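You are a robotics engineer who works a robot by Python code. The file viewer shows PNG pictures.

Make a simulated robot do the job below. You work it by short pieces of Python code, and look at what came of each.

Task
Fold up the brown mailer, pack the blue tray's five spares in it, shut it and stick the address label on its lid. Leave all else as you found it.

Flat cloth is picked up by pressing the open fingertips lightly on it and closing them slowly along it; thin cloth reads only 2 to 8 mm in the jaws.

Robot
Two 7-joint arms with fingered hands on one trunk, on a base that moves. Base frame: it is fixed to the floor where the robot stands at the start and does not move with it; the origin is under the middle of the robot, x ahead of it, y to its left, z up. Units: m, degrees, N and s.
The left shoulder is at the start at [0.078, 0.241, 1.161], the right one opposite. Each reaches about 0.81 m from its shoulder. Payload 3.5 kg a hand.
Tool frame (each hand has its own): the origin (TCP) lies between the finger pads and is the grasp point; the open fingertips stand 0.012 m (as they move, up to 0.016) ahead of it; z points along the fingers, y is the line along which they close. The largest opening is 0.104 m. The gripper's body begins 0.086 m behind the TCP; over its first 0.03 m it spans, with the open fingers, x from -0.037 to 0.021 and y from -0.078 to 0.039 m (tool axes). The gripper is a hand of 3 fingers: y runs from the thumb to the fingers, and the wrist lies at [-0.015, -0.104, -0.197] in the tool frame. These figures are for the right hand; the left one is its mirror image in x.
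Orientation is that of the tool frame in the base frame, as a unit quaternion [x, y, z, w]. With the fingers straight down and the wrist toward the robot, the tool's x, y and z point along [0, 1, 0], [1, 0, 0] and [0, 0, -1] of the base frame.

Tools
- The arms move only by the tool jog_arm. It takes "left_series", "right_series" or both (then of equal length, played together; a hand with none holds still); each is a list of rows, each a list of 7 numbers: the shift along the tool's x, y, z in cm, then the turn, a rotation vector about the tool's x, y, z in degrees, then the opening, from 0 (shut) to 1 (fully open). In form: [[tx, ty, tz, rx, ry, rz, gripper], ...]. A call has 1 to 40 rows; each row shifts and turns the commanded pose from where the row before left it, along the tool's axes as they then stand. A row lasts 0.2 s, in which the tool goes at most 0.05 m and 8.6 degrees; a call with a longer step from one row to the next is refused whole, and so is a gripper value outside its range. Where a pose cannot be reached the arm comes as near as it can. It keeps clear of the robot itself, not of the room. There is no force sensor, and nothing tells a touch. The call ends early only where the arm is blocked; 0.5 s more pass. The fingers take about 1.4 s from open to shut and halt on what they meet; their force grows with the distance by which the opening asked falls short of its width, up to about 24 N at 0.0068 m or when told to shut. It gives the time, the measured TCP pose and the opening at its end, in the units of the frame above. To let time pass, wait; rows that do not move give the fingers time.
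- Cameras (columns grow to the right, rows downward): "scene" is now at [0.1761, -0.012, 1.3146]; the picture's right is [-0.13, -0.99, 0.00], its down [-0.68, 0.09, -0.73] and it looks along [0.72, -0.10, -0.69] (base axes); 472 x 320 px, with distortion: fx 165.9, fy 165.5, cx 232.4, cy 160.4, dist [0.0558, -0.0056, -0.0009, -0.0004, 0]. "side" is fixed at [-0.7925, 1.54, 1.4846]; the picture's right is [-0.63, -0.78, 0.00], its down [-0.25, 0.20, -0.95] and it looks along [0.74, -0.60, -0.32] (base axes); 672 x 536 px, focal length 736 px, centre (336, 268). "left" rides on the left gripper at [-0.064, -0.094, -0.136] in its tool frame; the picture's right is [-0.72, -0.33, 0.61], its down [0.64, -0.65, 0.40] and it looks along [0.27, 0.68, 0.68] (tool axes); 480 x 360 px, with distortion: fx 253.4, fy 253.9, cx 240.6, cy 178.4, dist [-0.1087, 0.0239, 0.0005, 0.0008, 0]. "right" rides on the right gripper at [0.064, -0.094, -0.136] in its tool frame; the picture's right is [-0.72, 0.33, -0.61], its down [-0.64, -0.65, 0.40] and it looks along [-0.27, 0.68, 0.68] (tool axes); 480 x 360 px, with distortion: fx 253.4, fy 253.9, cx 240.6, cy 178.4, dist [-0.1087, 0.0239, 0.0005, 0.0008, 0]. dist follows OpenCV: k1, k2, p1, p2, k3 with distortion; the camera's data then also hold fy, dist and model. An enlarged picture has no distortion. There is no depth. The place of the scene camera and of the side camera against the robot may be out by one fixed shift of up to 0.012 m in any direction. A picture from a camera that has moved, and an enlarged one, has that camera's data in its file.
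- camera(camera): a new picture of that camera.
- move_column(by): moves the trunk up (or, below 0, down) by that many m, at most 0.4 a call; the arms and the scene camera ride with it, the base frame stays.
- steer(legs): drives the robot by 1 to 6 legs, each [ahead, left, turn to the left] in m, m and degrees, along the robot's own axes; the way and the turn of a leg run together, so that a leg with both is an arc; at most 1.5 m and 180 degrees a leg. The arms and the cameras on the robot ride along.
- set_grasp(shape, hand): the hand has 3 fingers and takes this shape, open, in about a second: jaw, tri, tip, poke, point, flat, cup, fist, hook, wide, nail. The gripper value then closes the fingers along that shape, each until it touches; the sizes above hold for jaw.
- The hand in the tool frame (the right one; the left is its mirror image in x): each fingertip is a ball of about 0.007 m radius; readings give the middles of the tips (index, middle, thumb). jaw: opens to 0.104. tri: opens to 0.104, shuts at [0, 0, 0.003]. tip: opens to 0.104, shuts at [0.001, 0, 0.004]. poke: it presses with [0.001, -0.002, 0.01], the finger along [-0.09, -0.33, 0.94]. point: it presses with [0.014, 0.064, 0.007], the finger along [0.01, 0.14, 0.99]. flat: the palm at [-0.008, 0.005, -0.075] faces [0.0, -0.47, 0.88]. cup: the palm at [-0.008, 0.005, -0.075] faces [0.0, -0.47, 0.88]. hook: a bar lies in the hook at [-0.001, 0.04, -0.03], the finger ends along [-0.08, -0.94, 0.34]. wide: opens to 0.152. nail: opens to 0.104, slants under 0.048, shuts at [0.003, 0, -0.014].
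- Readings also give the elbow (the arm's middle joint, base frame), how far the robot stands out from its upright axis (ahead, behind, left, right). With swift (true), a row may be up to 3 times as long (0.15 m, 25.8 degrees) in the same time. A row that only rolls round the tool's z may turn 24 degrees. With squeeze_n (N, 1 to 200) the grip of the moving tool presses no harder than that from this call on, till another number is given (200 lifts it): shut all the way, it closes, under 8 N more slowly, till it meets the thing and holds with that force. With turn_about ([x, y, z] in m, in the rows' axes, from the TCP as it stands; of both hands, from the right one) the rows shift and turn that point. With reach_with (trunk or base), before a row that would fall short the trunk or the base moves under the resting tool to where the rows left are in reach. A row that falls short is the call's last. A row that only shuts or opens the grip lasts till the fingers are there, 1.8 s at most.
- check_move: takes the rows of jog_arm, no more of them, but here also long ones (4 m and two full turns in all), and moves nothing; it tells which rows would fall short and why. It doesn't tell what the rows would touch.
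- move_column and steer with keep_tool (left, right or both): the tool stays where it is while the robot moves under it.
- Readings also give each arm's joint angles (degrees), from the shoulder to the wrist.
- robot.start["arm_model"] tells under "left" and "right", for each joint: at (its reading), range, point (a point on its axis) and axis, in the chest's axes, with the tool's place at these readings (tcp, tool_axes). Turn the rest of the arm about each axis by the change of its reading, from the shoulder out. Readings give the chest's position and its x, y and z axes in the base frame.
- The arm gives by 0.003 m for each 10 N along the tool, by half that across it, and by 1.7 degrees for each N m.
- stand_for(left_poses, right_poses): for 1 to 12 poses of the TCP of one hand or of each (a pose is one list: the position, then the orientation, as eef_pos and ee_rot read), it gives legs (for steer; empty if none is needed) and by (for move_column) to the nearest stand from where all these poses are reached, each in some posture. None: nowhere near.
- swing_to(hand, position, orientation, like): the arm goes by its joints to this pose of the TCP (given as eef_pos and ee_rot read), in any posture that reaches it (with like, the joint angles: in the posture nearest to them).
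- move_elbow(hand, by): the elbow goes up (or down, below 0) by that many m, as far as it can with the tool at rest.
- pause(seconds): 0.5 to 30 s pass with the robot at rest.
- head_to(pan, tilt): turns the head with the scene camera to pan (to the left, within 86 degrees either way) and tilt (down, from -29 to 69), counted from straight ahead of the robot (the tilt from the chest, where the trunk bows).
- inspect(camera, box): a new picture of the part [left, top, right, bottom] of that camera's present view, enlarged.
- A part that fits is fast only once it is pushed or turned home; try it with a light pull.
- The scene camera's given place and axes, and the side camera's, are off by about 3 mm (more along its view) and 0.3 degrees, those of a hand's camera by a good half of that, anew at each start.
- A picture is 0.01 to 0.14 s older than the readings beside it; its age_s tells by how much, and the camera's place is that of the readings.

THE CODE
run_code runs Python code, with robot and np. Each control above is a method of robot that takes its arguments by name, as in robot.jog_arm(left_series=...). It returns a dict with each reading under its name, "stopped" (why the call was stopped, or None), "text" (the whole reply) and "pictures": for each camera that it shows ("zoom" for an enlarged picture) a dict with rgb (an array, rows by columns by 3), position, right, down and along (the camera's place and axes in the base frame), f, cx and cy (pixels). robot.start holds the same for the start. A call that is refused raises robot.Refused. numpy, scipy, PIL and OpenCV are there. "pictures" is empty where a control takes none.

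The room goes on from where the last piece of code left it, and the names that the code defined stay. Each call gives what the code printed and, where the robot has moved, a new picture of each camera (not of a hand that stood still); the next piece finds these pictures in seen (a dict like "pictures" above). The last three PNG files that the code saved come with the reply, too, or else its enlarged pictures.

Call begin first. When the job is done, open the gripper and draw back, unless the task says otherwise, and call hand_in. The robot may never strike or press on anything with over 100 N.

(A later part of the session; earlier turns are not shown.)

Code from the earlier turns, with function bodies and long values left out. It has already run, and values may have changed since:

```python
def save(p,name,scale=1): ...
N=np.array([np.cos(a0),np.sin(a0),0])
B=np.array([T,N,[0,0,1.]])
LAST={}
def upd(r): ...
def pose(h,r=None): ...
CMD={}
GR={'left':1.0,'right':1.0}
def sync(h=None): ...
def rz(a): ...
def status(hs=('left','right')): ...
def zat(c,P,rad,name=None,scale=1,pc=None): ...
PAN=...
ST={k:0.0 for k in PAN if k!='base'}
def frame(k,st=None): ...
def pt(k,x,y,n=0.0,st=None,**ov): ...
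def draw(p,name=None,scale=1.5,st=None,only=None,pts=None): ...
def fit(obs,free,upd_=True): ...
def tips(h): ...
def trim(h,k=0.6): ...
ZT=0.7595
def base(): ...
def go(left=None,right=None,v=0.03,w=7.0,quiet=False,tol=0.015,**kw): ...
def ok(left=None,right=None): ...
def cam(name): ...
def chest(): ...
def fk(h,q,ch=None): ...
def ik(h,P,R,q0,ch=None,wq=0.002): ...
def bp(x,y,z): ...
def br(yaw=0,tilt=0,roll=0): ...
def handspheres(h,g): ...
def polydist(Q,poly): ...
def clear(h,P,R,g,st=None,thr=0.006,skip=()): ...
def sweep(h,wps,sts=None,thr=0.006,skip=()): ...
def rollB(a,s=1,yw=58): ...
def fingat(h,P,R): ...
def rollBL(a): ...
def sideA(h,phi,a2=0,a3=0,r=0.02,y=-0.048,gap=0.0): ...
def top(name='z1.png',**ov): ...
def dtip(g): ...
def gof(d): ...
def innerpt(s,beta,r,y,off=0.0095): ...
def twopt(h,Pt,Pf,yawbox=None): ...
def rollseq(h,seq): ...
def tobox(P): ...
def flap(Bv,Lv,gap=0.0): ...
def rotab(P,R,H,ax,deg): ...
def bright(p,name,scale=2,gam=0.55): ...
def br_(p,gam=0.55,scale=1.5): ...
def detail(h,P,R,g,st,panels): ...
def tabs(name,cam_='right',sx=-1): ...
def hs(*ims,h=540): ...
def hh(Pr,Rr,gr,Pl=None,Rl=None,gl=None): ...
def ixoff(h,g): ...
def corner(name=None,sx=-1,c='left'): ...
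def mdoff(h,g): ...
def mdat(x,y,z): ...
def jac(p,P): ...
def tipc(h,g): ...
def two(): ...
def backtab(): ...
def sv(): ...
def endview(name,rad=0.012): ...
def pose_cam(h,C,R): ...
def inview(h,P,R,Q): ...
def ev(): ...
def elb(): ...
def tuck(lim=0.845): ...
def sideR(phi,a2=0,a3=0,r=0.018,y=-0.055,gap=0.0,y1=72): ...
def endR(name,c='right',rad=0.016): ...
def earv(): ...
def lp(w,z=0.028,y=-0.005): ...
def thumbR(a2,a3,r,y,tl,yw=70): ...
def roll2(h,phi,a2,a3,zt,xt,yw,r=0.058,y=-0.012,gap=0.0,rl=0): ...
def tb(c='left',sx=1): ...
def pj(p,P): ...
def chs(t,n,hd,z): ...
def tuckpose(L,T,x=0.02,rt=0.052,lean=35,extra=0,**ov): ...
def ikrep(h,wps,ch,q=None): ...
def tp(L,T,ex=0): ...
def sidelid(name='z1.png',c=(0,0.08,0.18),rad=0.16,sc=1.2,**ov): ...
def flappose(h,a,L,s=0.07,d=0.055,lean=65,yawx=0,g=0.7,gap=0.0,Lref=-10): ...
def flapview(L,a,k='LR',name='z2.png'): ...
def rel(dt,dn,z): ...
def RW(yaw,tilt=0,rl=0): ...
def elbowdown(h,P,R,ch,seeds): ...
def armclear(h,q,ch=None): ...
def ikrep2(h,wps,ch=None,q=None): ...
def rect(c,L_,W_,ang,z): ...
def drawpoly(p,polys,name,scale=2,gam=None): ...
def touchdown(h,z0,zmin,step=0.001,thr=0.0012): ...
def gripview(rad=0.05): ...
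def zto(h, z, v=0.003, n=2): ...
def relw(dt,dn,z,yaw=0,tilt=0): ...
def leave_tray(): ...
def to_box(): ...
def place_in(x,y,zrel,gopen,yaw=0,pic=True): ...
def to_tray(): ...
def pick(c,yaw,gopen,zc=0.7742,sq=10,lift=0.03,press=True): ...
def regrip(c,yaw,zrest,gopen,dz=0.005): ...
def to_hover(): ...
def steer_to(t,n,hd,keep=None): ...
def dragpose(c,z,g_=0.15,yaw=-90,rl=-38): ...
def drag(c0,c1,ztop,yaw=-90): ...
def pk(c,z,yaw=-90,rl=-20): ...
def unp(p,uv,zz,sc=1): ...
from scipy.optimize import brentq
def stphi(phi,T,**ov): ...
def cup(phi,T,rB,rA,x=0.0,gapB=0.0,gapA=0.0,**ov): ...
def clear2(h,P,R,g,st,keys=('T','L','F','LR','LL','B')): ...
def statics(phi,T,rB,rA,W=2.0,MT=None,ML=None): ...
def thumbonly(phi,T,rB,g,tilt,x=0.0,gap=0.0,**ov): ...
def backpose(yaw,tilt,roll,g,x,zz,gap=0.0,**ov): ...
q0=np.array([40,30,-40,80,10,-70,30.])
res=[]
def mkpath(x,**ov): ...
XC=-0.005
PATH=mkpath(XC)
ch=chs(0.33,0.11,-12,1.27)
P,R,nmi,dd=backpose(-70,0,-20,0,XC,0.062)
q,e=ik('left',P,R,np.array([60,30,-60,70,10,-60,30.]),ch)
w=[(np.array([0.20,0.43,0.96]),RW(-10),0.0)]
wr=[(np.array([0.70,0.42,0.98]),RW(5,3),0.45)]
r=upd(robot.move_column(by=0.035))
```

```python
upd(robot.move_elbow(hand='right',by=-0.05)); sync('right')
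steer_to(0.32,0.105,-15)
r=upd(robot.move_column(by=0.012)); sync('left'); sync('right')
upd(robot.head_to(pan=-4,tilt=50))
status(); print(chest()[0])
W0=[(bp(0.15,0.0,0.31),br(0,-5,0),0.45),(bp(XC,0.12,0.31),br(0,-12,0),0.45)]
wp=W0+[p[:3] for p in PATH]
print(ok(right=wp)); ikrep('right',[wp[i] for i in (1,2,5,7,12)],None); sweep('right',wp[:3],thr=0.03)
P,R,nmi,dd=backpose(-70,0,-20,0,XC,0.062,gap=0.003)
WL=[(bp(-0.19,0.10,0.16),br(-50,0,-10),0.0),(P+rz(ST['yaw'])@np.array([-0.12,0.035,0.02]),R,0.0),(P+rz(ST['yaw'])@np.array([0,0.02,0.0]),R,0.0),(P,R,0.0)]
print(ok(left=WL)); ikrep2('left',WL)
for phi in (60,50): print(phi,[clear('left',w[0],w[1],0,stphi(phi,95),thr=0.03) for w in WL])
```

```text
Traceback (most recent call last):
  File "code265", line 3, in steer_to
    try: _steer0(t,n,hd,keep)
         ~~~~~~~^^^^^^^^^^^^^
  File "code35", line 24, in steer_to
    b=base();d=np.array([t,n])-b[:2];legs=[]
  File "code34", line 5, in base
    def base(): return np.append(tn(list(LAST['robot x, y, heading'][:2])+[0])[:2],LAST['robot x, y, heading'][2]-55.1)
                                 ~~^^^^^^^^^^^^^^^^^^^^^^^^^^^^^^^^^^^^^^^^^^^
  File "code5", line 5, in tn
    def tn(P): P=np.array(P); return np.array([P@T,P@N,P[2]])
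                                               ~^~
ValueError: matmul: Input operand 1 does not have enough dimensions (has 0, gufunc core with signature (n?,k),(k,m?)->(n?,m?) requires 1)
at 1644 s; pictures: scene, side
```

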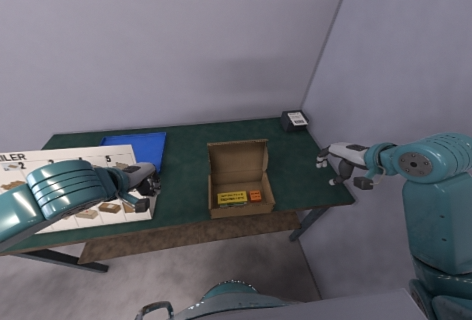

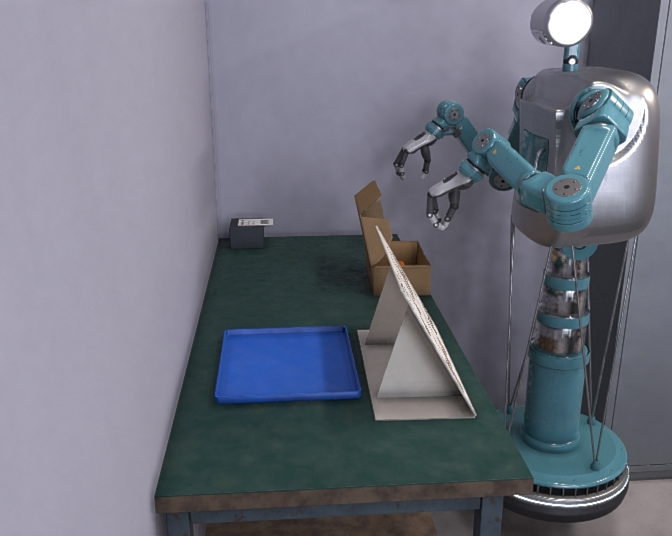

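```python
print(np.round(B,4),N); T=np.array(B[0]).copy()
import types,builtins
used={}
def walk(co,fn):
    import dis
    for ins in dis.get_instructions(co):
        if ins.opname=='LOAD_GLOBAL': used.setdefault(ins.argval,set()).add(fn)
    for c_ in co.co_consts:
        if isinstance(c_,types.CodeType): walk(c_,fn)
for k_,v_ in list(globals().items()):
    if isinstance(v_,types.FunctionType) and v_.__code__.co_filename.startswith('code'): walk(v_.__code__,k_)
print({k_:sorted(v_)[:4] for k_,v_ in used.items() if k_ in globals() and not callable(globals()[k_]) and not isinstance(globals()[k_],types.ModuleType)})
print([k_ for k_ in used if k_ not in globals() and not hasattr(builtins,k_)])
print(base())
```

```text
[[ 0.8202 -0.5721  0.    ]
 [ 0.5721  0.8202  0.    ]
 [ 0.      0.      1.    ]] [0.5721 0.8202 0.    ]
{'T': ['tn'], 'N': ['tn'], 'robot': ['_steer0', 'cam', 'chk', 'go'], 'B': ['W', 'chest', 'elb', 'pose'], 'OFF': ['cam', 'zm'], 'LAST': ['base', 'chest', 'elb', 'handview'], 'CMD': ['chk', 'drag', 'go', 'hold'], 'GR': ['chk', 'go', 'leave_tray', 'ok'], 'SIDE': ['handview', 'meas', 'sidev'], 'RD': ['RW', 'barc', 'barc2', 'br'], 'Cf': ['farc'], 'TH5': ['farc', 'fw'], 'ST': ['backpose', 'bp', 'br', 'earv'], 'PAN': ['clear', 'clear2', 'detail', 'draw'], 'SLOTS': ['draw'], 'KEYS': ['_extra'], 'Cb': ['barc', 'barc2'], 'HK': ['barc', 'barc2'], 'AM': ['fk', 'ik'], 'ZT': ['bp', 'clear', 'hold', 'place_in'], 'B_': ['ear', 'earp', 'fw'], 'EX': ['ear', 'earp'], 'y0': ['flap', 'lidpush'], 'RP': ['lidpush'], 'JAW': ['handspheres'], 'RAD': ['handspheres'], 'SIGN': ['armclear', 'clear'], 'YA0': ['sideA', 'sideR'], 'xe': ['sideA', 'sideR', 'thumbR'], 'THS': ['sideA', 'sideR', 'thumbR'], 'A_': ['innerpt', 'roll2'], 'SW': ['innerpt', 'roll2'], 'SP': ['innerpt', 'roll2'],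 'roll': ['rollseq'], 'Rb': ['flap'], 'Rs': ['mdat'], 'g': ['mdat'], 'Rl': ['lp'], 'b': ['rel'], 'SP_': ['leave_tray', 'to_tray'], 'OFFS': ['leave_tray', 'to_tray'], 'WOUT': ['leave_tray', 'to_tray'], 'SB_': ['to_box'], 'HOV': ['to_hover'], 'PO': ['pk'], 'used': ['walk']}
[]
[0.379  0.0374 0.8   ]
at 1644 s; pictures: none, as the robot has not moved
```

```python
steer_to(0.32,0.105,-15)
r=upd(robot.move_column(by=0.012)); sync('left'); sync('right')
upd(robot.head_to(pan=-4,tilt=50))
status(); print(chest()[0])
W0=[(bp(0.15,0.0,0.31),br(0,-5,0),0.45),(bp(XC,0.12,0.31),br(0,-12,0),0.45)]
wp=W0+[p[:3] for p in PATH]
print(ok(right=wp)); ikrep('right',[wp[i] for i in (1,2,5,7,12)],None); sweep('right',wp[:3],thr=0.03)
P,R,nmi,dd=backpose(-70,0,-20,0,XC,0.062,gap=0.003)
WL=[(bp(-0.19,0.10,0.16),br(-50,0,-10),0.0),(P+rz(ST['yaw'])@np.array([-0.12,0.035,0.02]),R,0.0),(P+rz(ST['yaw'])@np.array([0,0.02,0.0]),R,0.0),(P,R,0.0)]
print(ok(left=WL)); ikrep2('left',WL)
for phi in (60,50): print(phi,[clear('left',w[0],w[1],0,stphi(phi,95),thr=0.03) for w in WL])
```

```text
base [  0.3168   0.1026 -15.4   ] None []
left pos [0.2555 0.531  1.0088] err mm [-0.4 -0.8  0.6] rot err [ 0.1 -0.1 -0.2] w 0.0 elbow [-0.05   0.389  1.085] q [34.0, 41.8, -40.7, 137.3, 29.0, -95.9, 48.5]
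right pos [0.734  0.3846 1.0268] err mm [ 0.1 -0.3  0.2] rot err [-0.1 -0.1 -0.1] w 0.0468 elbow [0.758 0.044 1.055] q [0.8, 40.1, 13.5, 138.9, 40.6, -92.1, 18.3]
[0.3216 0.1274 1.2823]
True
   [  59   -9  -31   80   13 -107   23] 0.0023 elb [0.567 0.345 1.128] wr [0.473 0.557 1.284]
   [ 57  -9 -32  74  12 -99  22] 0.0002 elb [0.566 0.34  1.12 ] wr [0.473 0.573 1.245]
   [  46   -5  -34   90   12 -108   25] 0.0004 elb [0.575 0.305 1.075] wr [0.472 0.52  1.221]
   [  33    1  -38  110    7 -106   29] 0.0005 elb [0.592 0.245 1.027] wr [0.469 0.441 1.184]
   [ 10  16 -49 119 -16 -71  41] 0.0014 elb [0.633 0.113 0.989] wr [0.465 0.327 1.055]
sweep right {'T': (19.6, 'th0', 42)}
True
   [ 32  38 -35 101  57 -65   1] 0.0021 elb [-0.038  0.387  1.074] wr [0.162 0.579 1.111] sign,wall (np.float64(0.048), np.float64(0.396))
   [ 46  16 -34  52  73 -70 -44] 0.0033 elb [0.084 0.433 1.076] wr [0.208 0.679 1.025] sign,wall (np.float64(0.008), np.float64(0.296))
   [ 54  -3 -38  28  70 -59 -48] 0.0029 elb [0.189 0.438 1.106] wr [0.328 0.66  1.005] sign,wall (np.float64(0.108), np.float64(0.315))
   [ 48   2 -40  43  67 -60 -39] 0.0011 elb [0.164 0.425 1.079] wr [0.327 0.64  1.005] sign,wall (np.float64(0.1), np.float64(0.335))
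60 [{}, {}, {'B': (np.float64(22.7), 'ix0'), 'L': (np.float64(26.3), 'th0')}, {'B': (np.float64(2.7), 'ix0'), 'L': (np.float64(6.9), 'th1'), 'LL': (np.float64(21.5), 'cam'), 'T': (np.float64(22.9), 'cam')}]
50 [{}, {}, {'B': (np.float64(22.7), 'ix0'), 'L': (np.float64(26.3), 'th0')}, {'B': (np.float64(2.7), 'ix0'), 'L': (np.float64(6.9), 'th1')}]
at 1648 s; pictures: scene, right, left, side
```

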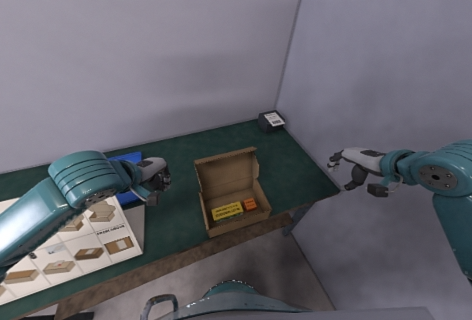

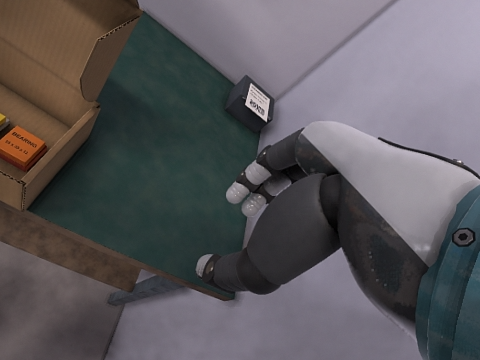

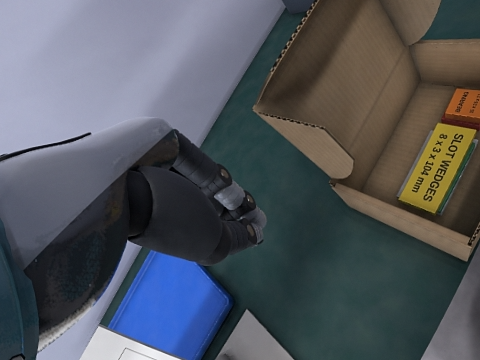

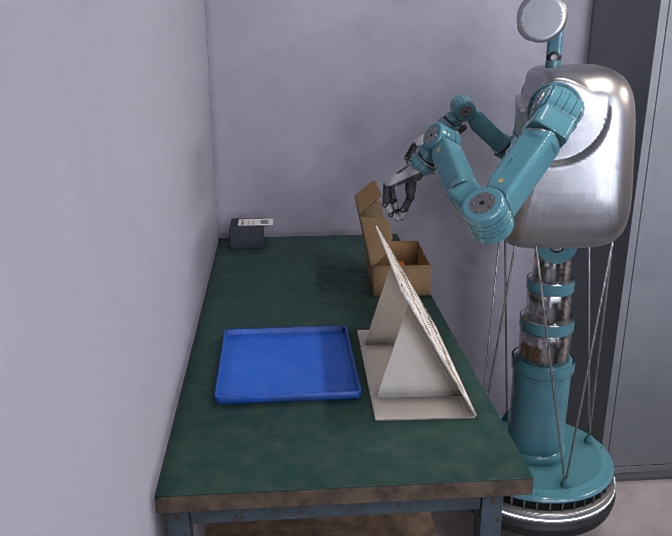

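```python
def lidview(name='z1.png',st=None,c=(0,0.03,0.16),rad=0.15):
    zs=zat('side',bp(*c),rad)
    a=draw(zs,None,1.2,st=st,only=['L','T','B','LL','F','L1'])
    save(a,name); return zs
wp=W0+[PATH[0][:3]]
assert ok(right=wp)
go(right=wp,v=0.025,w=5,squeeze_n=200); upd(robot.pause(seconds=0.5)); trim('right')
print([np.round(tobox(t_),4) for t_ in tips('right')])
lidview(c=(0,0.08,0.22));
```

```text
right pos [0.4607 0.635  1.0304] err mm [ 0.3  0.3 -0.2] rot err [ 0.  -0.3  0.1] w 0.0468 elbow [0.639 0.356 1.171] q [70.2, 5.0, -59.0, 73.9, 40.5, -89.7, 40.8]
[array([-0.0104,  0.1639,  0.2608]), array([0.007 , 0.1644, 0.2618]), array([-0.0054,  0.1042,  0.2736])]
at 1653 s; pictures: scene, right, side, z1.png
```

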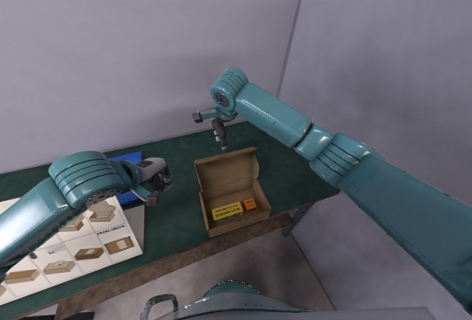

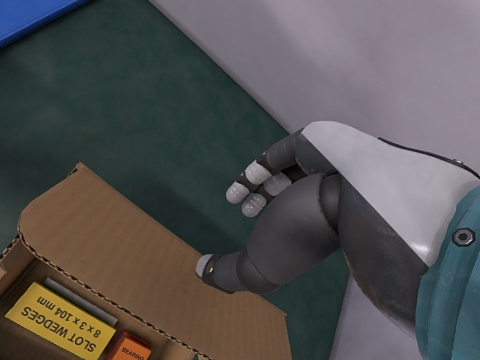

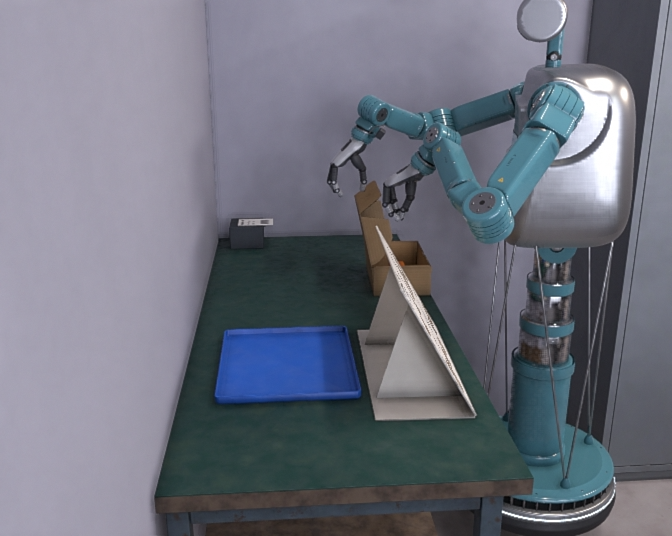

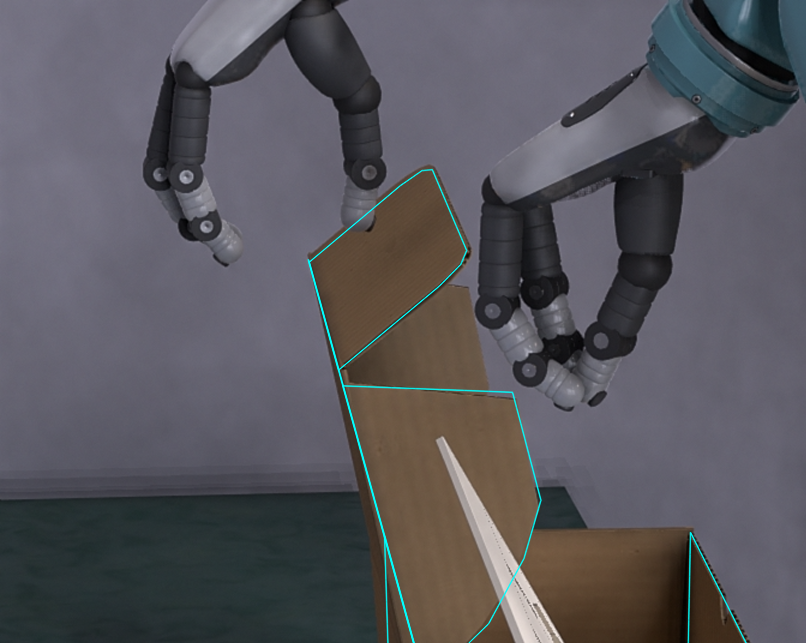

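```python
def follow(ps,v=0.004):
    wp=[p[:3] for p in ps]; assert ok(right=wp)
    go(right=wp,v=v,w=2.5,quiet=True); upd(robot.pause(seconds=0.5)); status(('right',))
    print('tips',[np.round(tobox(t_),4) for t_ in tips('right')])
def views(st,name='z1.png'):
    zs=zat('side',bp(0,0.03,0.15),0.15); a=draw(zs,None,1.2,st=st,only=['L','T','B','LL','F','L1'])
    save(a,name)
    pl=cam('left'); draw(pl,'z2.png',1.8,st=st,only=['L','T','LL','L1','F','B'])
    return zs,pl
follow(PATH[1:4])
zs,pl=views(PATH[3][4])
```

```text
right pos [0.4572 0.5654 1.0023] err mm [-0.9 -1.4  0. ] rot err [0.1 0.1 0. ] w 0.0466 elbow [0.662 0.33  1.142] q [63.4, 11.3, -60.6, 90.5, 41.5, -96.1, 48.4]
tips [array([-0.0117,  0.0936,  0.2309]), array([0.0058, 0.0942, 0.2317]), array([-0.0056,  0.0342,  0.2487])]
at 1658 s; pictures: scene, right, side, z1.png, z2.png
```

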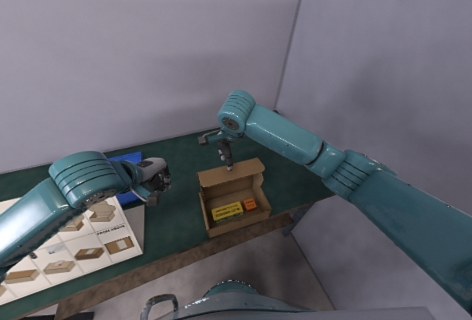

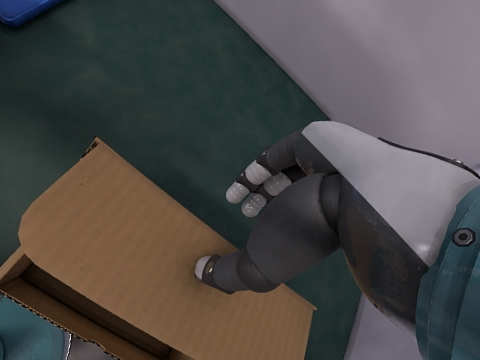

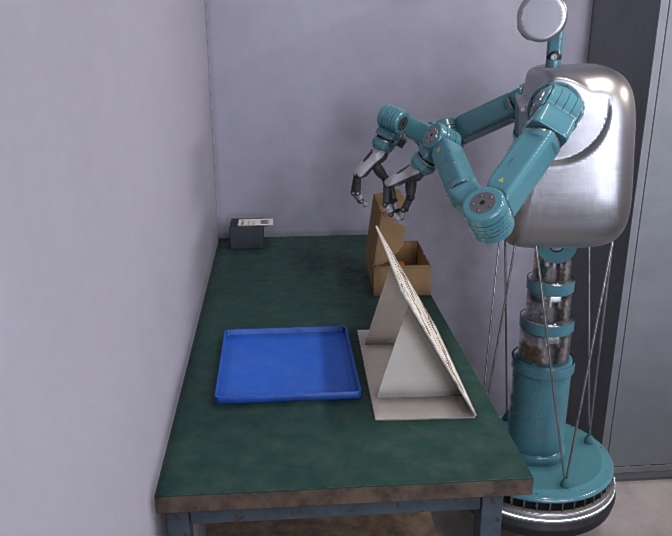

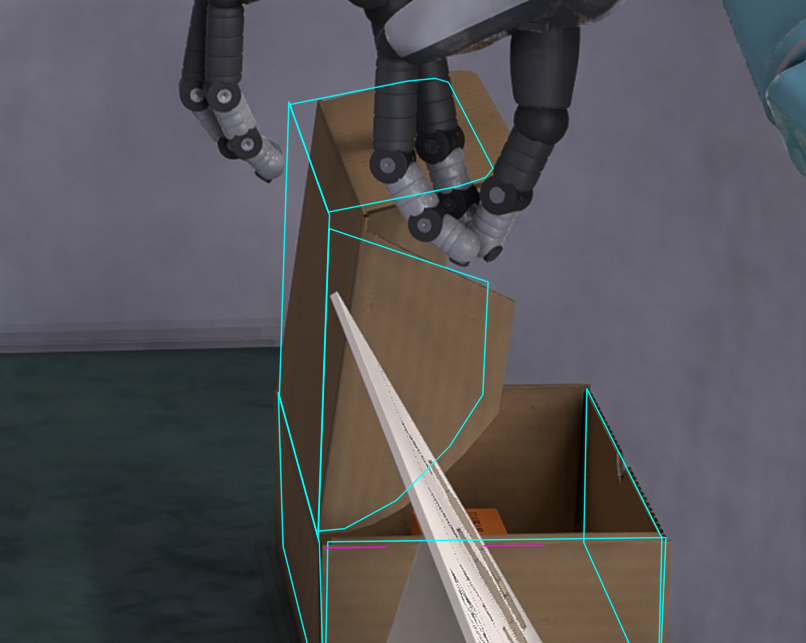

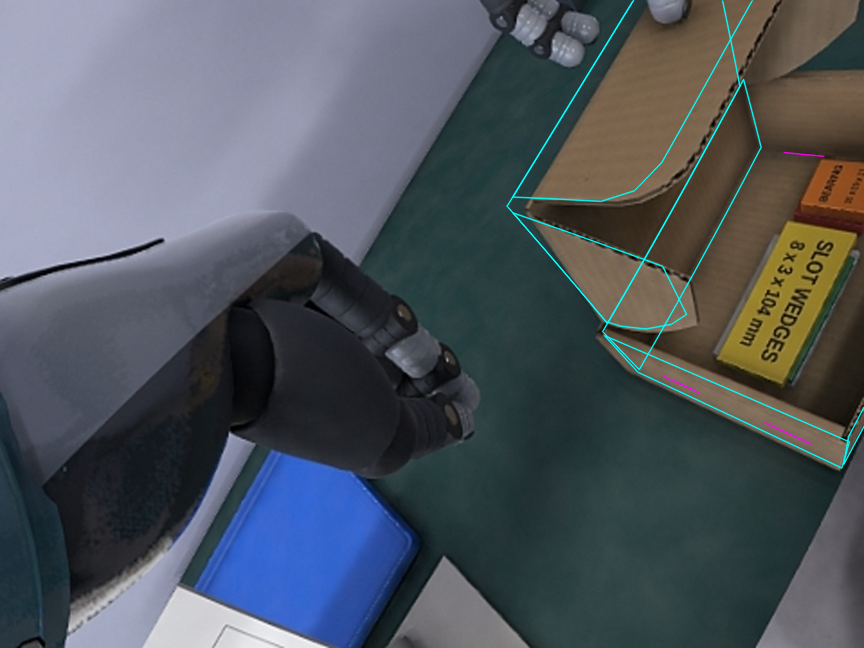

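```python
def phi_(): return 180-ST['B']-ST['L']
fit([(zs,1.2,366,213,'L',-0.11,0.306),(zs,1.2,318,101,'L',0.11,0.306),(zs,1.2,462,70,'T',0.093,0.380)],['L','T']); print(phi_())
w=[(np.array([0.25,0.50,1.075]),pose('left')[1],0.0)]
assert ok(left=w); go(left=w,v=0.02,quiet=True)
follow([cup(79,76,0.031,0.135,XC),cup(72,84,0.040,0.130,XC)])
zs,pl=views(stphi(72,84))
```

```text
{'L': 8.8194, 'T': 67.7717} res mm [-2.5  1.5 -0.6  1.   2.9 -0.8]
83.68060639454968
1 rows: left hand would fall short: row 1 (row 1: joint 4 at its end (1 is at the shoulder); short by 0.024 m and 0.0 degrees; the last pose is in reach with the trunk moved by 0.05 m; with reach_with the robot looks for a place from which the rows are in reach)
Traceback (most recent call last):
  File "code308", line 4, in <module>
    assert ok(left=w); go(left=w,v=0.02,quiet=True)
           ~~^^^^^^^^
AssertionError
at 1658 s; pictures: scene, side
```

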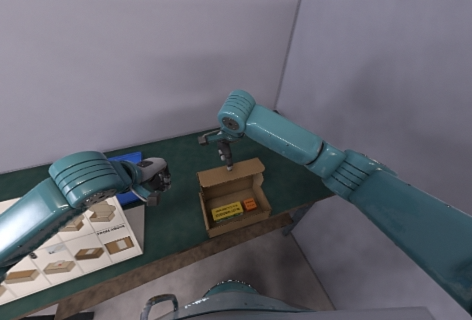

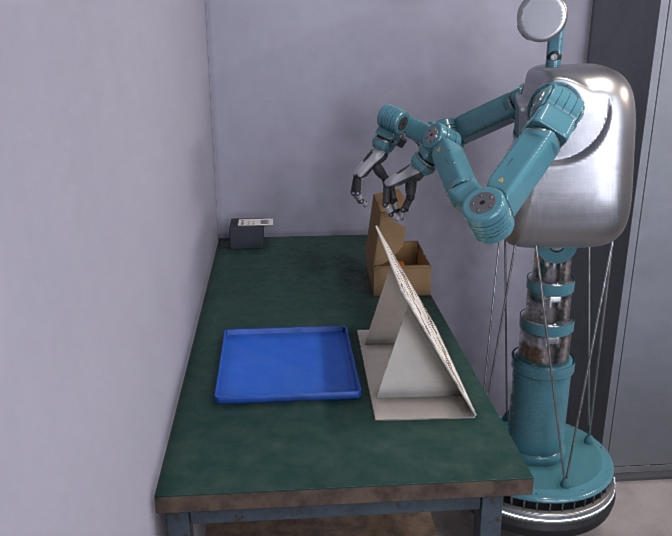

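```python
upd(robot.move_elbow(hand='left',by=0.10)); sync('left'); status(('left',))
w=[(np.array([0.285,0.655,0.98]),RW(-50,0,-8),0.0)]
ikrep2('left',w); sweep('left',w,thr=0.06)
assert ok(left=w); go(left=w,v=0.015,w=4)
print(armclear('left',np.array(LAST['left_joint angles'])))
follow([cup(79,76,0.031,0.135,XC),cup(72,84,0.040,0.130,XC)])
zs,pl=views(stphi(72,84))
```

```text
left pos [0.2553 0.5305 1.0086] err mm [0. 0. 0.] rot err [0. 0. 0.] w 0.0 elbow [-0.081  0.436  1.175] q [60.4, 54.0, -71.0, 137.4, 35.7, -83.8, 67.7]
   [ 60  46 -62  96  69 -57  10] 0.0029 elb [-0.045  0.451  1.163] wr [0.178 0.62  1.173] sign,wall (np.float64(0.098), np.float64(0.355))
sweep left {}
left pos [0.2878 0.655  0.9813] err mm [ 2.8 -0.   1.3] rot err [ 0.  -0.1 -0.1] w 0.0 elbow [-0.049  0.457  1.182] q [66.0, 47.5, -70.4, 95.7, 71.5, -52.1, 12.7]
(np.float64(0.102), np.float64(0.355))
right pos [0.4542 0.5194 0.9798] err mm [-2.4 -0.4  0.7] rot err [0.  0.1 0. ] w 0.0453 elbow [0.692 0.316 1.136] q [63.3, 18.0, -69.0, 102.2, 44.4, -94.4, 58.6]
tips [array([-0.0136,  0.047 ,  0.2087]), array([0.0036, 0.0469, 0.2085]), array([-0.008 , -0.0099,  0.2262])]
at 1665 s; pictures: scene, right, left, side, z1.png, z2.png
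```

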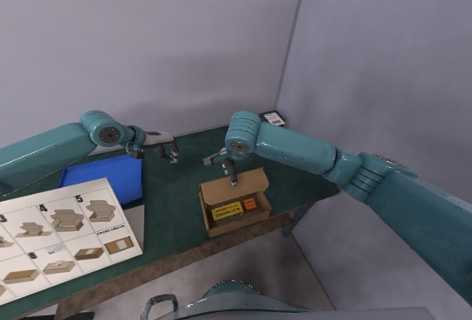

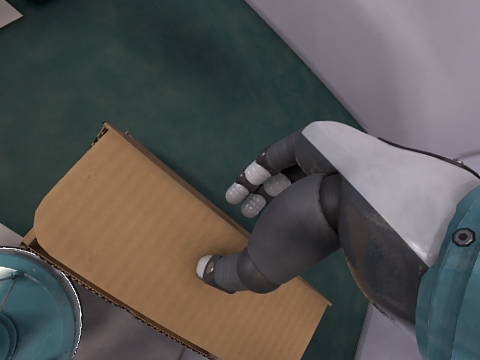

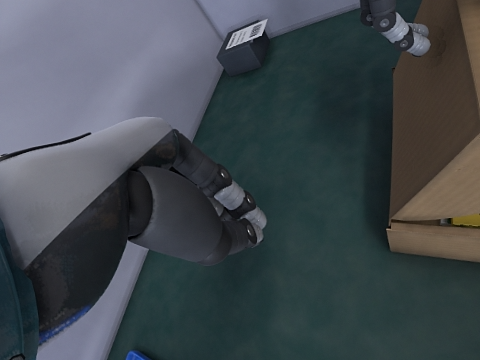

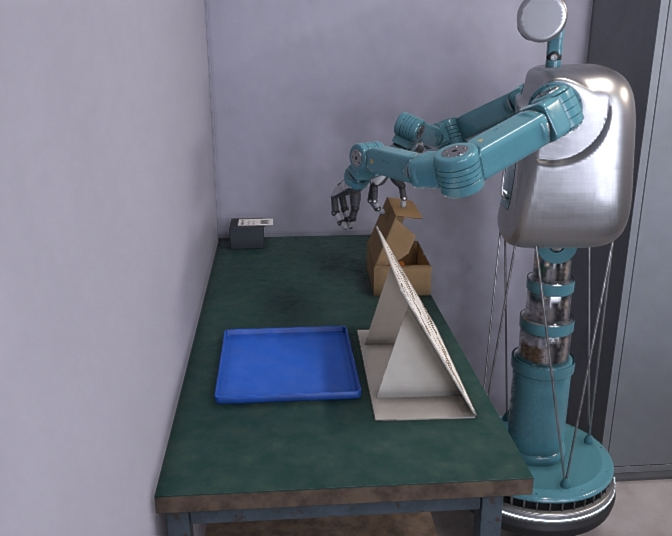

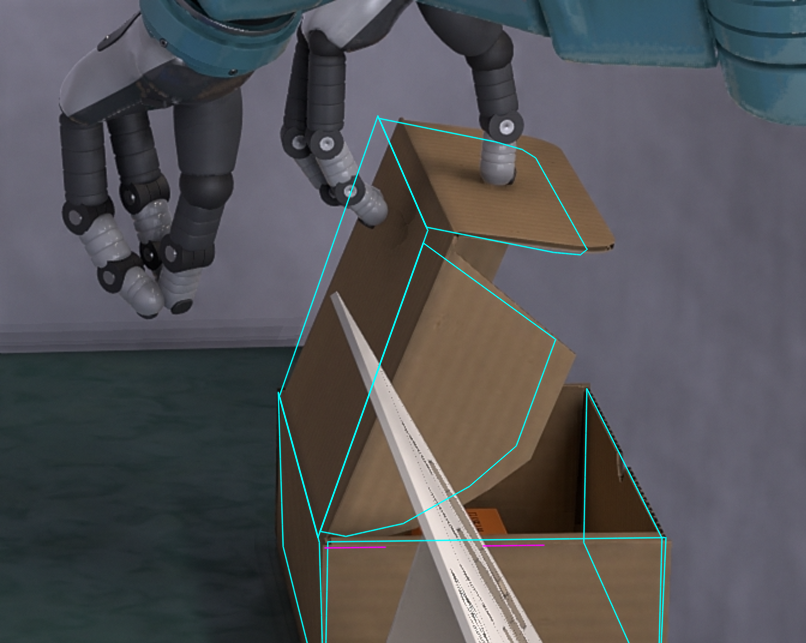

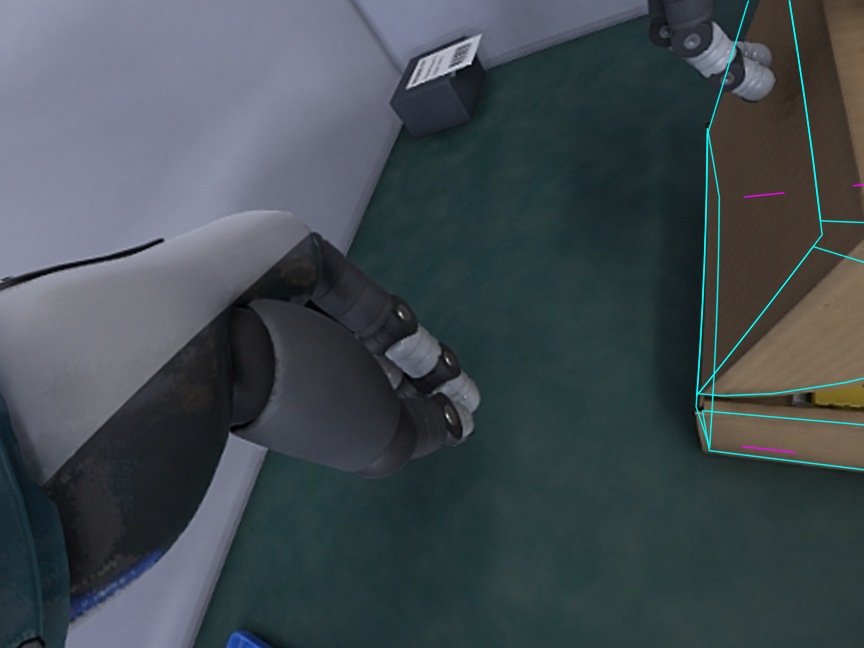

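```python
fit([(zs,1.2,455,236,'L',-0.11,0.306),(zs,1.2,401,119,'L',0.11,0.306),(zs,1.2,613,246,'T',-0.093,0.380),(zs,1.2,575,355,'LL',-0.182,0.275)],['L','T']); print(phi_())
follow([cup(66,88,0.044,0.126,XC),cup(60,91,0.047,0.120,XC)])
zs,pl=views(stphi(58,86))
a=zat('left',bp(-0.112,0.05,0.085),0.04)['rgb']; b_=zat('scene',bp(0,0.0,0.10),0.13)['rgb']
save(hs(a,b_,h=520),'z2.png')
```

```text
{'L': 25.1834, 'T': 73.8705} res mm [-0.9  1.3 -0.2  2.3 -0.1 -0.  -2.2  1.3]
67.31659125402616
right pos [0.4553 0.4913 0.9553] err mm [-0.4 -1.6 -0.1] rot err [-0.5 -0.1  0. ] w 0.0548 elbow [0.717 0.278 1.112] q [56.5, 24.2, -74.6, 117.0, 27.5, -90.9, 67.0]
tips [array([-0.011 ,  0.024 ,  0.1899]), array([0.0055, 0.0258, 0.1893]), array([-0.0062, -0.0439,  0.1952])]
at 1668 s; pictures: scene, right, side, z1.png, z2.png
```

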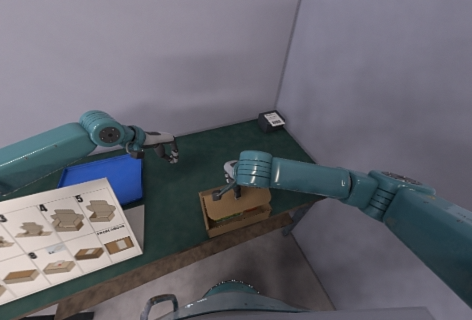

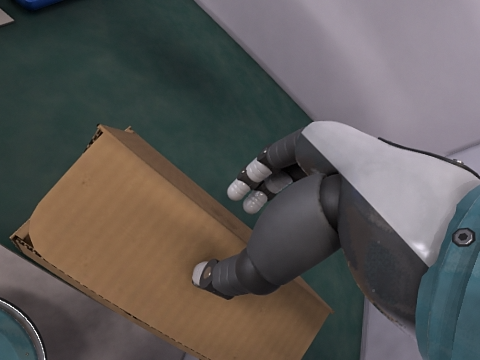

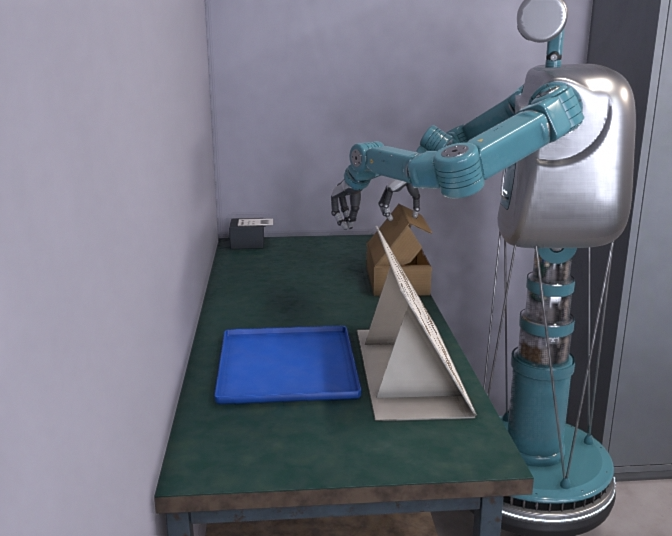

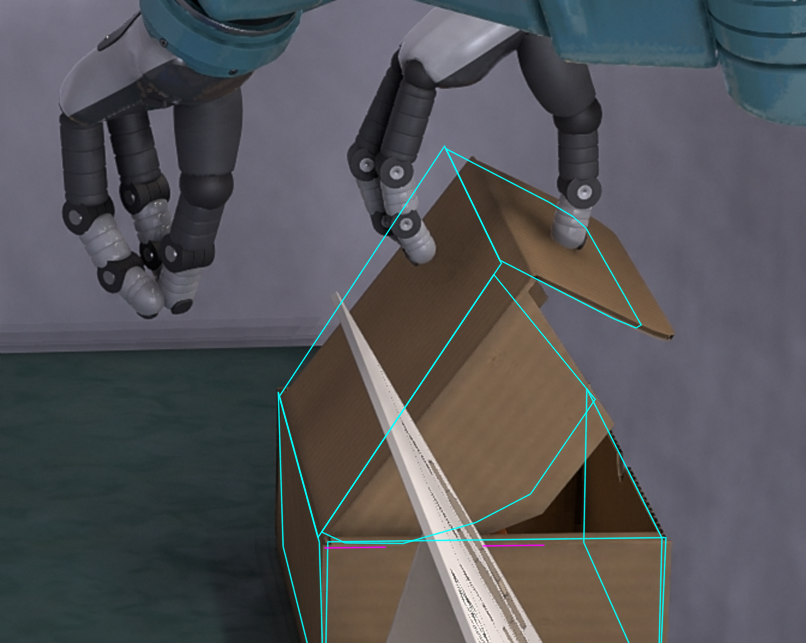

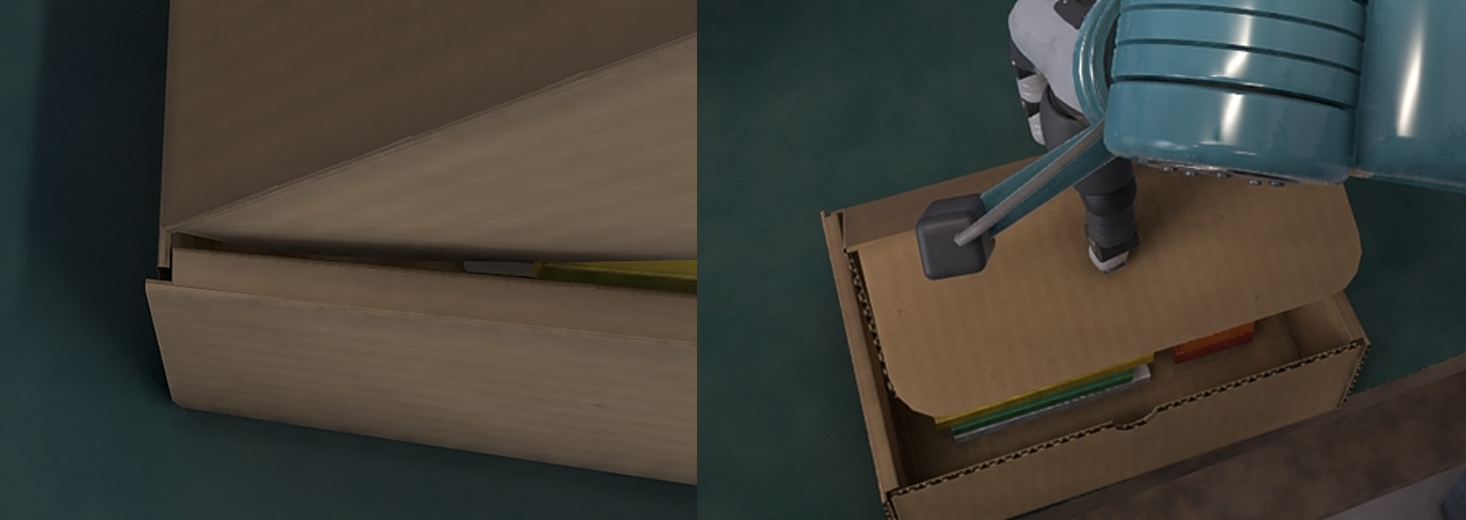

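```python
fit([(zs,1.2,535,276,'L',-0.11,0.306),(zs,1.2,472,157,'L',0.11,0.306),(zs,1.2,673,336,'T',-0.093,0.380),(zs,1.2,612,423,'LL',-0.182,0.275)],['L','T']); print(phi_())
def rB_now():
    Rk,o=frame('T'); v=(tips('right')[2]-o)@Rk; Rl_,ol=frame('L'); u=[(t_-ol)@Rl_ for t_ in tips('right')[:2]]
    return 'thumb r %.4f n %.4f | fingers r %.4f n %.4f, %.4f'%(v[1]-0.306,-v[2],u[0][1]-0.157,-u[0][2],-u[1][2])
print(rB_now())
Pb,Rbk,nmi,dd=backpose(-68,0,-20,0,XC,0.060,gap=0.004)
bx=lambda *v: rz(ST['yaw'])@np.array(v,float)
WL=[(Pb+bx(-0.07,0.03,0.05),Rbk,0.0),(Pb+bx(-0.015,0.012,0.005),Rbk,0.0),(Pb,Rbk,0.0,0.006)]
ikrep2('left',WL); sweep('left',WL,thr=0.03); print([hh(*pose('right'),GR['right'],w[0],w[1],0) for w in WL])
assert ok(left=WL)
go(left=WL,v=0.015,w=4); upd(robot.pause(seconds=0.5))
print([np.round(tobox(t_),4) for t_ in tips('left')],armclear('left',np.array(LAST['left_joint angles'])))
zs,pl=views(ST)
zat('left',pose('left')[0],0.05,'z2.png',1.3);
```

```text
{'L': 40.3966, 'T': 76.1583} res mm [-2.8  2.6 -1.3  2.9 -0.5 -0.3 -2.5  1.6]
52.10335922960869
thumb r 0.0313 n 0.0082 | fingers r 0.1185 n 0.0219, 0.0229
   [ 57  21 -63  56  92 -56 -32] 0.0032 elb [0.078 0.462 1.116] wr [0.257 0.668 1.053] sign,wall (np.float64(0.04), np.float64(0.307))
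   [ 56   9 -64  42  91 -51 -37] 0.0009 elb [0.139 0.45  1.104] wr [0.311 0.648 1.008] sign,wall (np.float64(0.077), np.float64(0.327))
   [ 55   7 -65  43  89 -49 -34] 0.0002 elb [0.145 0.446 1.1  ] wr [0.326 0.636 1.003] sign,wall (np.float64(0.088), np.float64(0.339))
sweep left {'B': (3.7, 'ix0', 24), 'L': (7.0, 'th1', 24)}
[(111.9, 'ix2', 'palm'), (74.7, 'ix2', 'cam'), (58.5, 'ix2', 'cam')]
left pos [0.4524 0.5951 0.8245] err mm [ 0.6 -0.2  1.9] rot err [ 0.1 -0.1  0.3] w 0.0 elbow [0.142 0.451 1.105] q [56.3, 8.8, -69.7, 45.0, 92.6, -47.1, -33.2]
[array([-0.0057,  0.09  ,  0.0637]), array([-0.013 ,  0.1053,  0.0581]), array([-0.0152,  0.0936,  0.0631])] (np.float64(0.086), np.float64(0.341))
at 1673 s; pictures: scene, left, side, z1.png, z2.png
```

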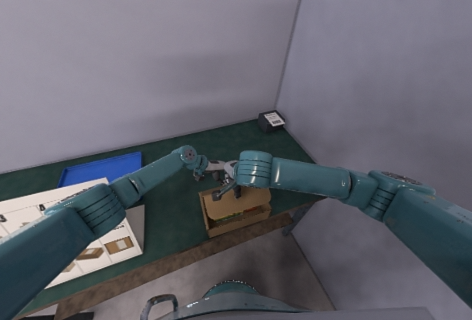

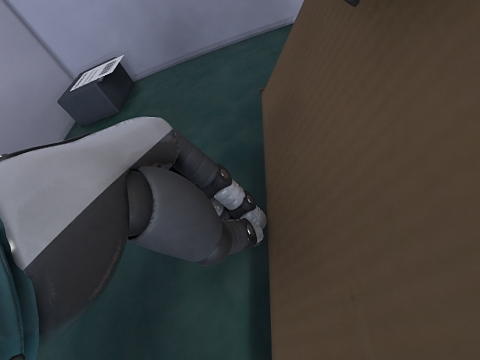

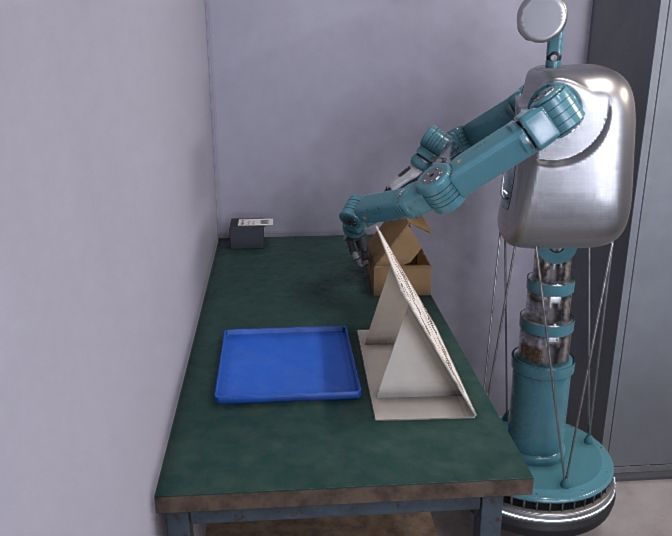

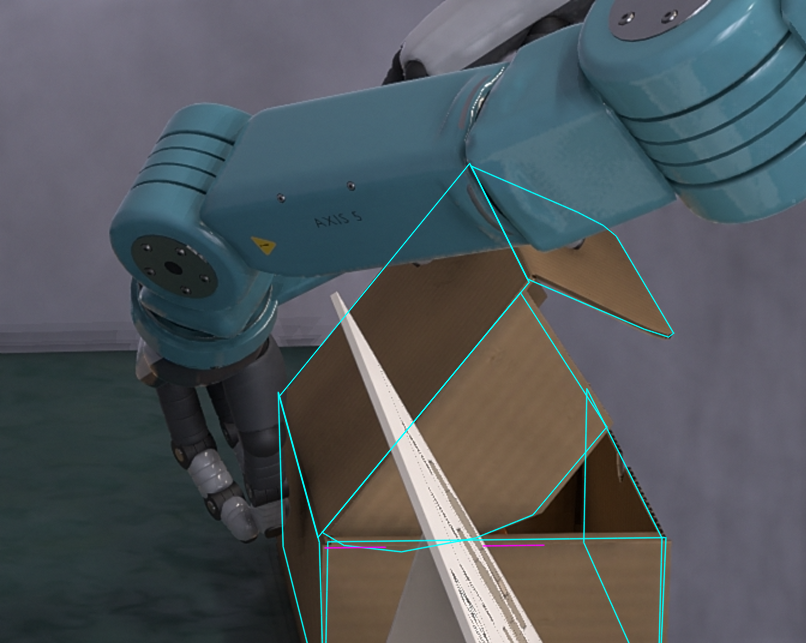

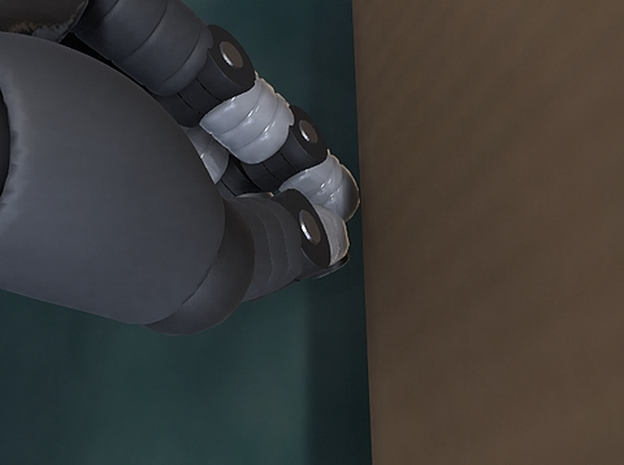

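```python
P,R=CMD['left']; go(left=[(P+bx(0,-0.002,-0.001),R,0.0)],v=0.002,quiet=True)
print('left tips',[np.round(tobox(t_),4) for t_ in tips('left')])
def tipspose(th,fi,x=None):
    x=XC if x is None else x
    d=np.array(fi)-np.array(th); sp=np.hypot(*d); tilt=np.degrees(np.arctan2(d[1],d[0]))
    g_=brentq(lambda g_:dtip(g_)-sp,0,1.0) if sp<dtip(1.0) else 1.0
    R=br(0,tilt,0); return bp(x,*th)-R@np.array([0,-dtip(g_)/2,0.0028]),R,g_
def cmdtips():
    P,R=CMD['right']; g_=GR['right']
    return tobox(P+R@np.array([0,-dtip(g_)/2,0.0028]))[1:],tobox(P+R@np.array([0,dtip(g_)/2,0.0028]))[1:]
def onT(phi,Tk,rB,gap=0.0,**ov): return tobox(pt('T',XC,0.306+rB,-(0.0082+gap),st=stphi(phi,Tk,**ov)))[1:]
def onL(phi,rA,gap=0.0,**ov): return tobox(pt('L',XC,0.157+rA,-(0.0082+gap),st=stphi(phi,90,**ov)))[1:]
def mvt(seq,v=0.003):
    wp=[tipspose(a,b) for a,b in seq]; assert ok(right=wp)
    go(right=wp,v=v,w=2.5,quiet=True); upd(robot.pause(seconds=0.5))
    tp=[tobox(t_) for t_ in tips('right')]; c=cmdtips()
    print('g %.2f'%GR['right'],'thumb',np.round(tp[2][1:],4),'err',np.round((tp[2][1:]-c[0])*1000,1),'fingers',np.round(tp[0][1:],4),np.round(tp[1][1:],4),'err',np.round(((tp[0]+tp[1])[1:]/2-c[1])*1000,1),'arm',np.round((pose('right')[0]-CMD['right'][0])*1000,1))
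def sfit(zs,K1=None,K2=None,tip=None,fl=None,sc=1.2):
    obs=[]
    if K1: obs.append((zs,sc,*K1,'L',-0.11,0.309))
    if K2: obs.append((zs,sc,*K2,'L',0.11,0.309))
    if tip: obs.append((zs,sc,*tip,'T',-0.093,0.380))
    if fl: obs.append((zs,sc,*fl,'LL',-0.182,0.275))
    fit(obs,['L','T']); print('phi',round(phi_(),1),rB_now())
th0,fi0=cmdtips(); print(th0,fi0,onL(51,0.112))
f1=onL(50.5,0.112,gap=-0.001)
mvt([(th0,(fi0+f1)/2),(th0+[-0.001,-0.001],f1)])
zs,pl=views(ST)
```

```text
left tips [array([-0.0057,  0.0876,  0.0625]), array([-0.013 ,  0.1029,  0.0569]), array([-0.0152,  0.0913,  0.0619])]
[-0.0397  0.1952] [0.0266 0.1909] [0.0154 0.1751]
g 0.44 thumb [-0.0429  0.1949] err [-2.1  0.7] fingers [0.0111 0.1746] [0.0138 0.1732] err [-1.4 -0. ] arm [-1.2  0.2  0.3]
at 1676 s; pictures: scene, right, side, z1.png, z2.png
```

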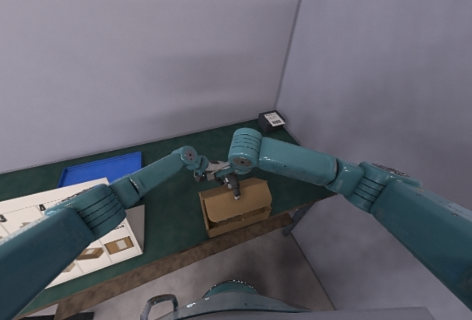

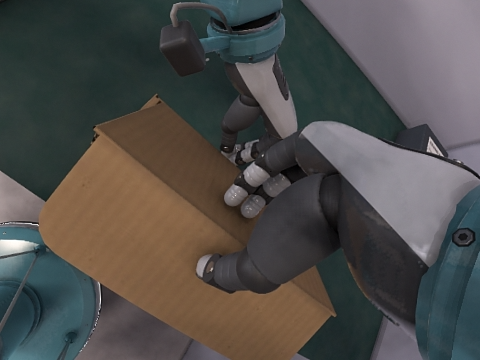

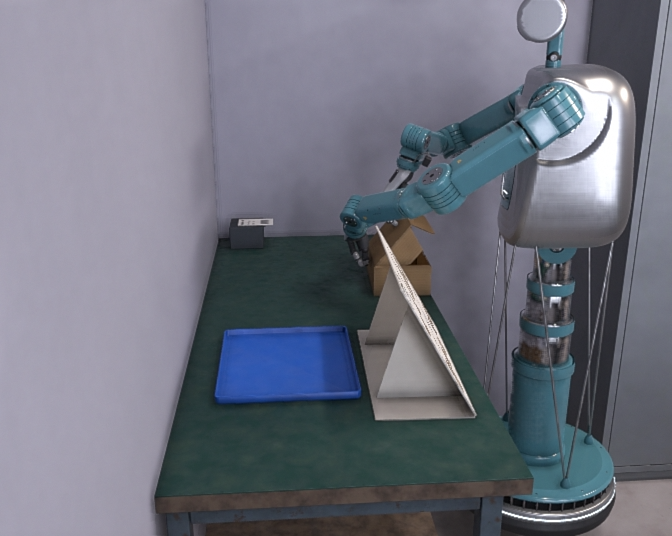

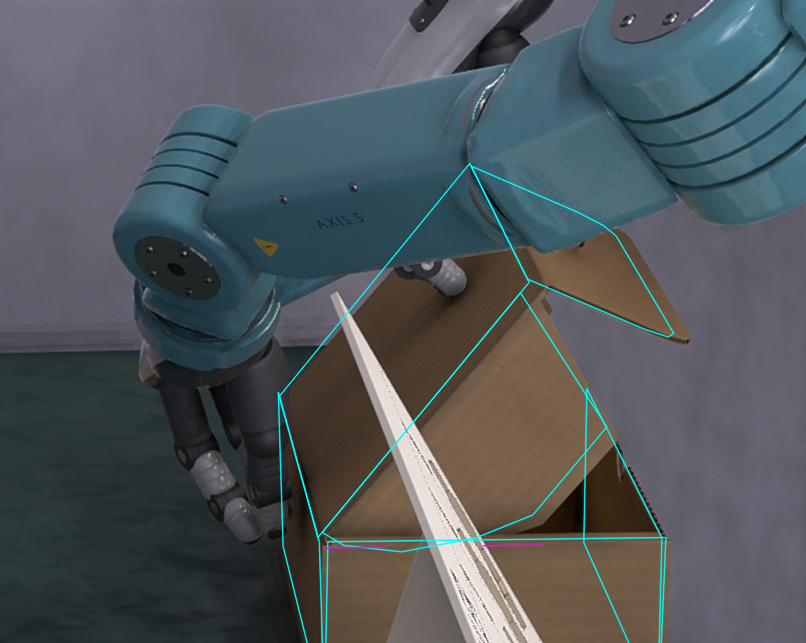

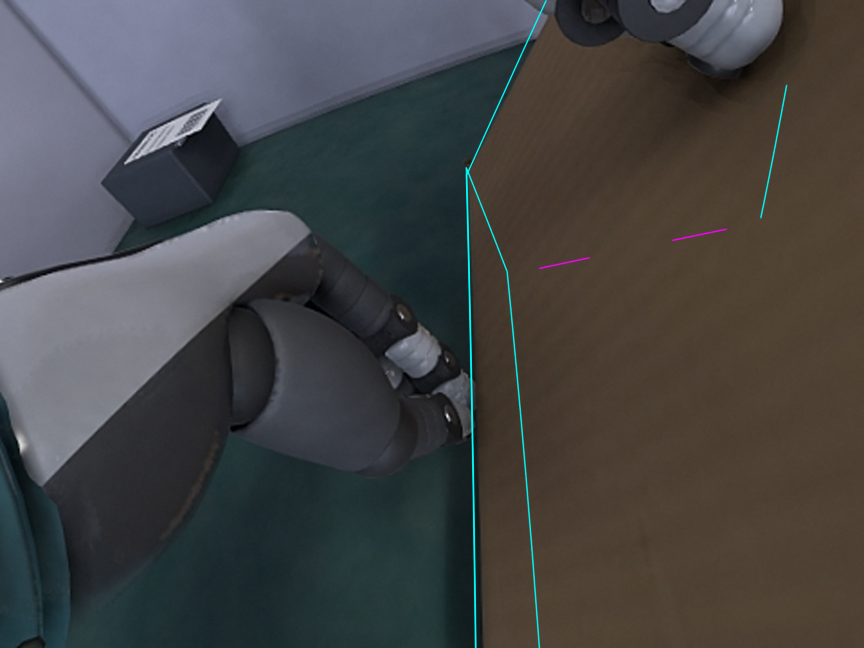

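```python
sfit(zs,K1=(546,287),tip=(690,342),fl=(619,441))
ph=phi_()
th0,fi0=cmdtips()
print(onT(ph,ST['T'],0.028),onT(ph,66,0.03),onT(ph,66,0.042))
mvt([(onT(ph,67,0.031,0.001)+[0.002,0],fi0),(onT(ph,67,0.042,0.001)+[0.002,0],fi0)])
zs,pl=views(ST)
```

```text
{'L': 43.6697, 'T': 70.7219} res mm [ 0.7  0.7 -0.7 -0.3 -3.4  0.6]
phi 48.8 thumb r 0.0226 n 0.0089 | fingers r 0.1140 n 0.0089, 0.0100
[-0.0476  0.1923] [-0.0496  0.1941] [-0.0611  0.1905]
g 0.60 thumb [-0.0644  0.1918] err [-5.1  1.1] fingers [0.013  0.1728] [0.0133 0.1735] err [-0.7 -0.8] arm [-1.3 -0.6  0.5]
at 1678 s; pictures: scene, right, side, z1.png, z2.png
```

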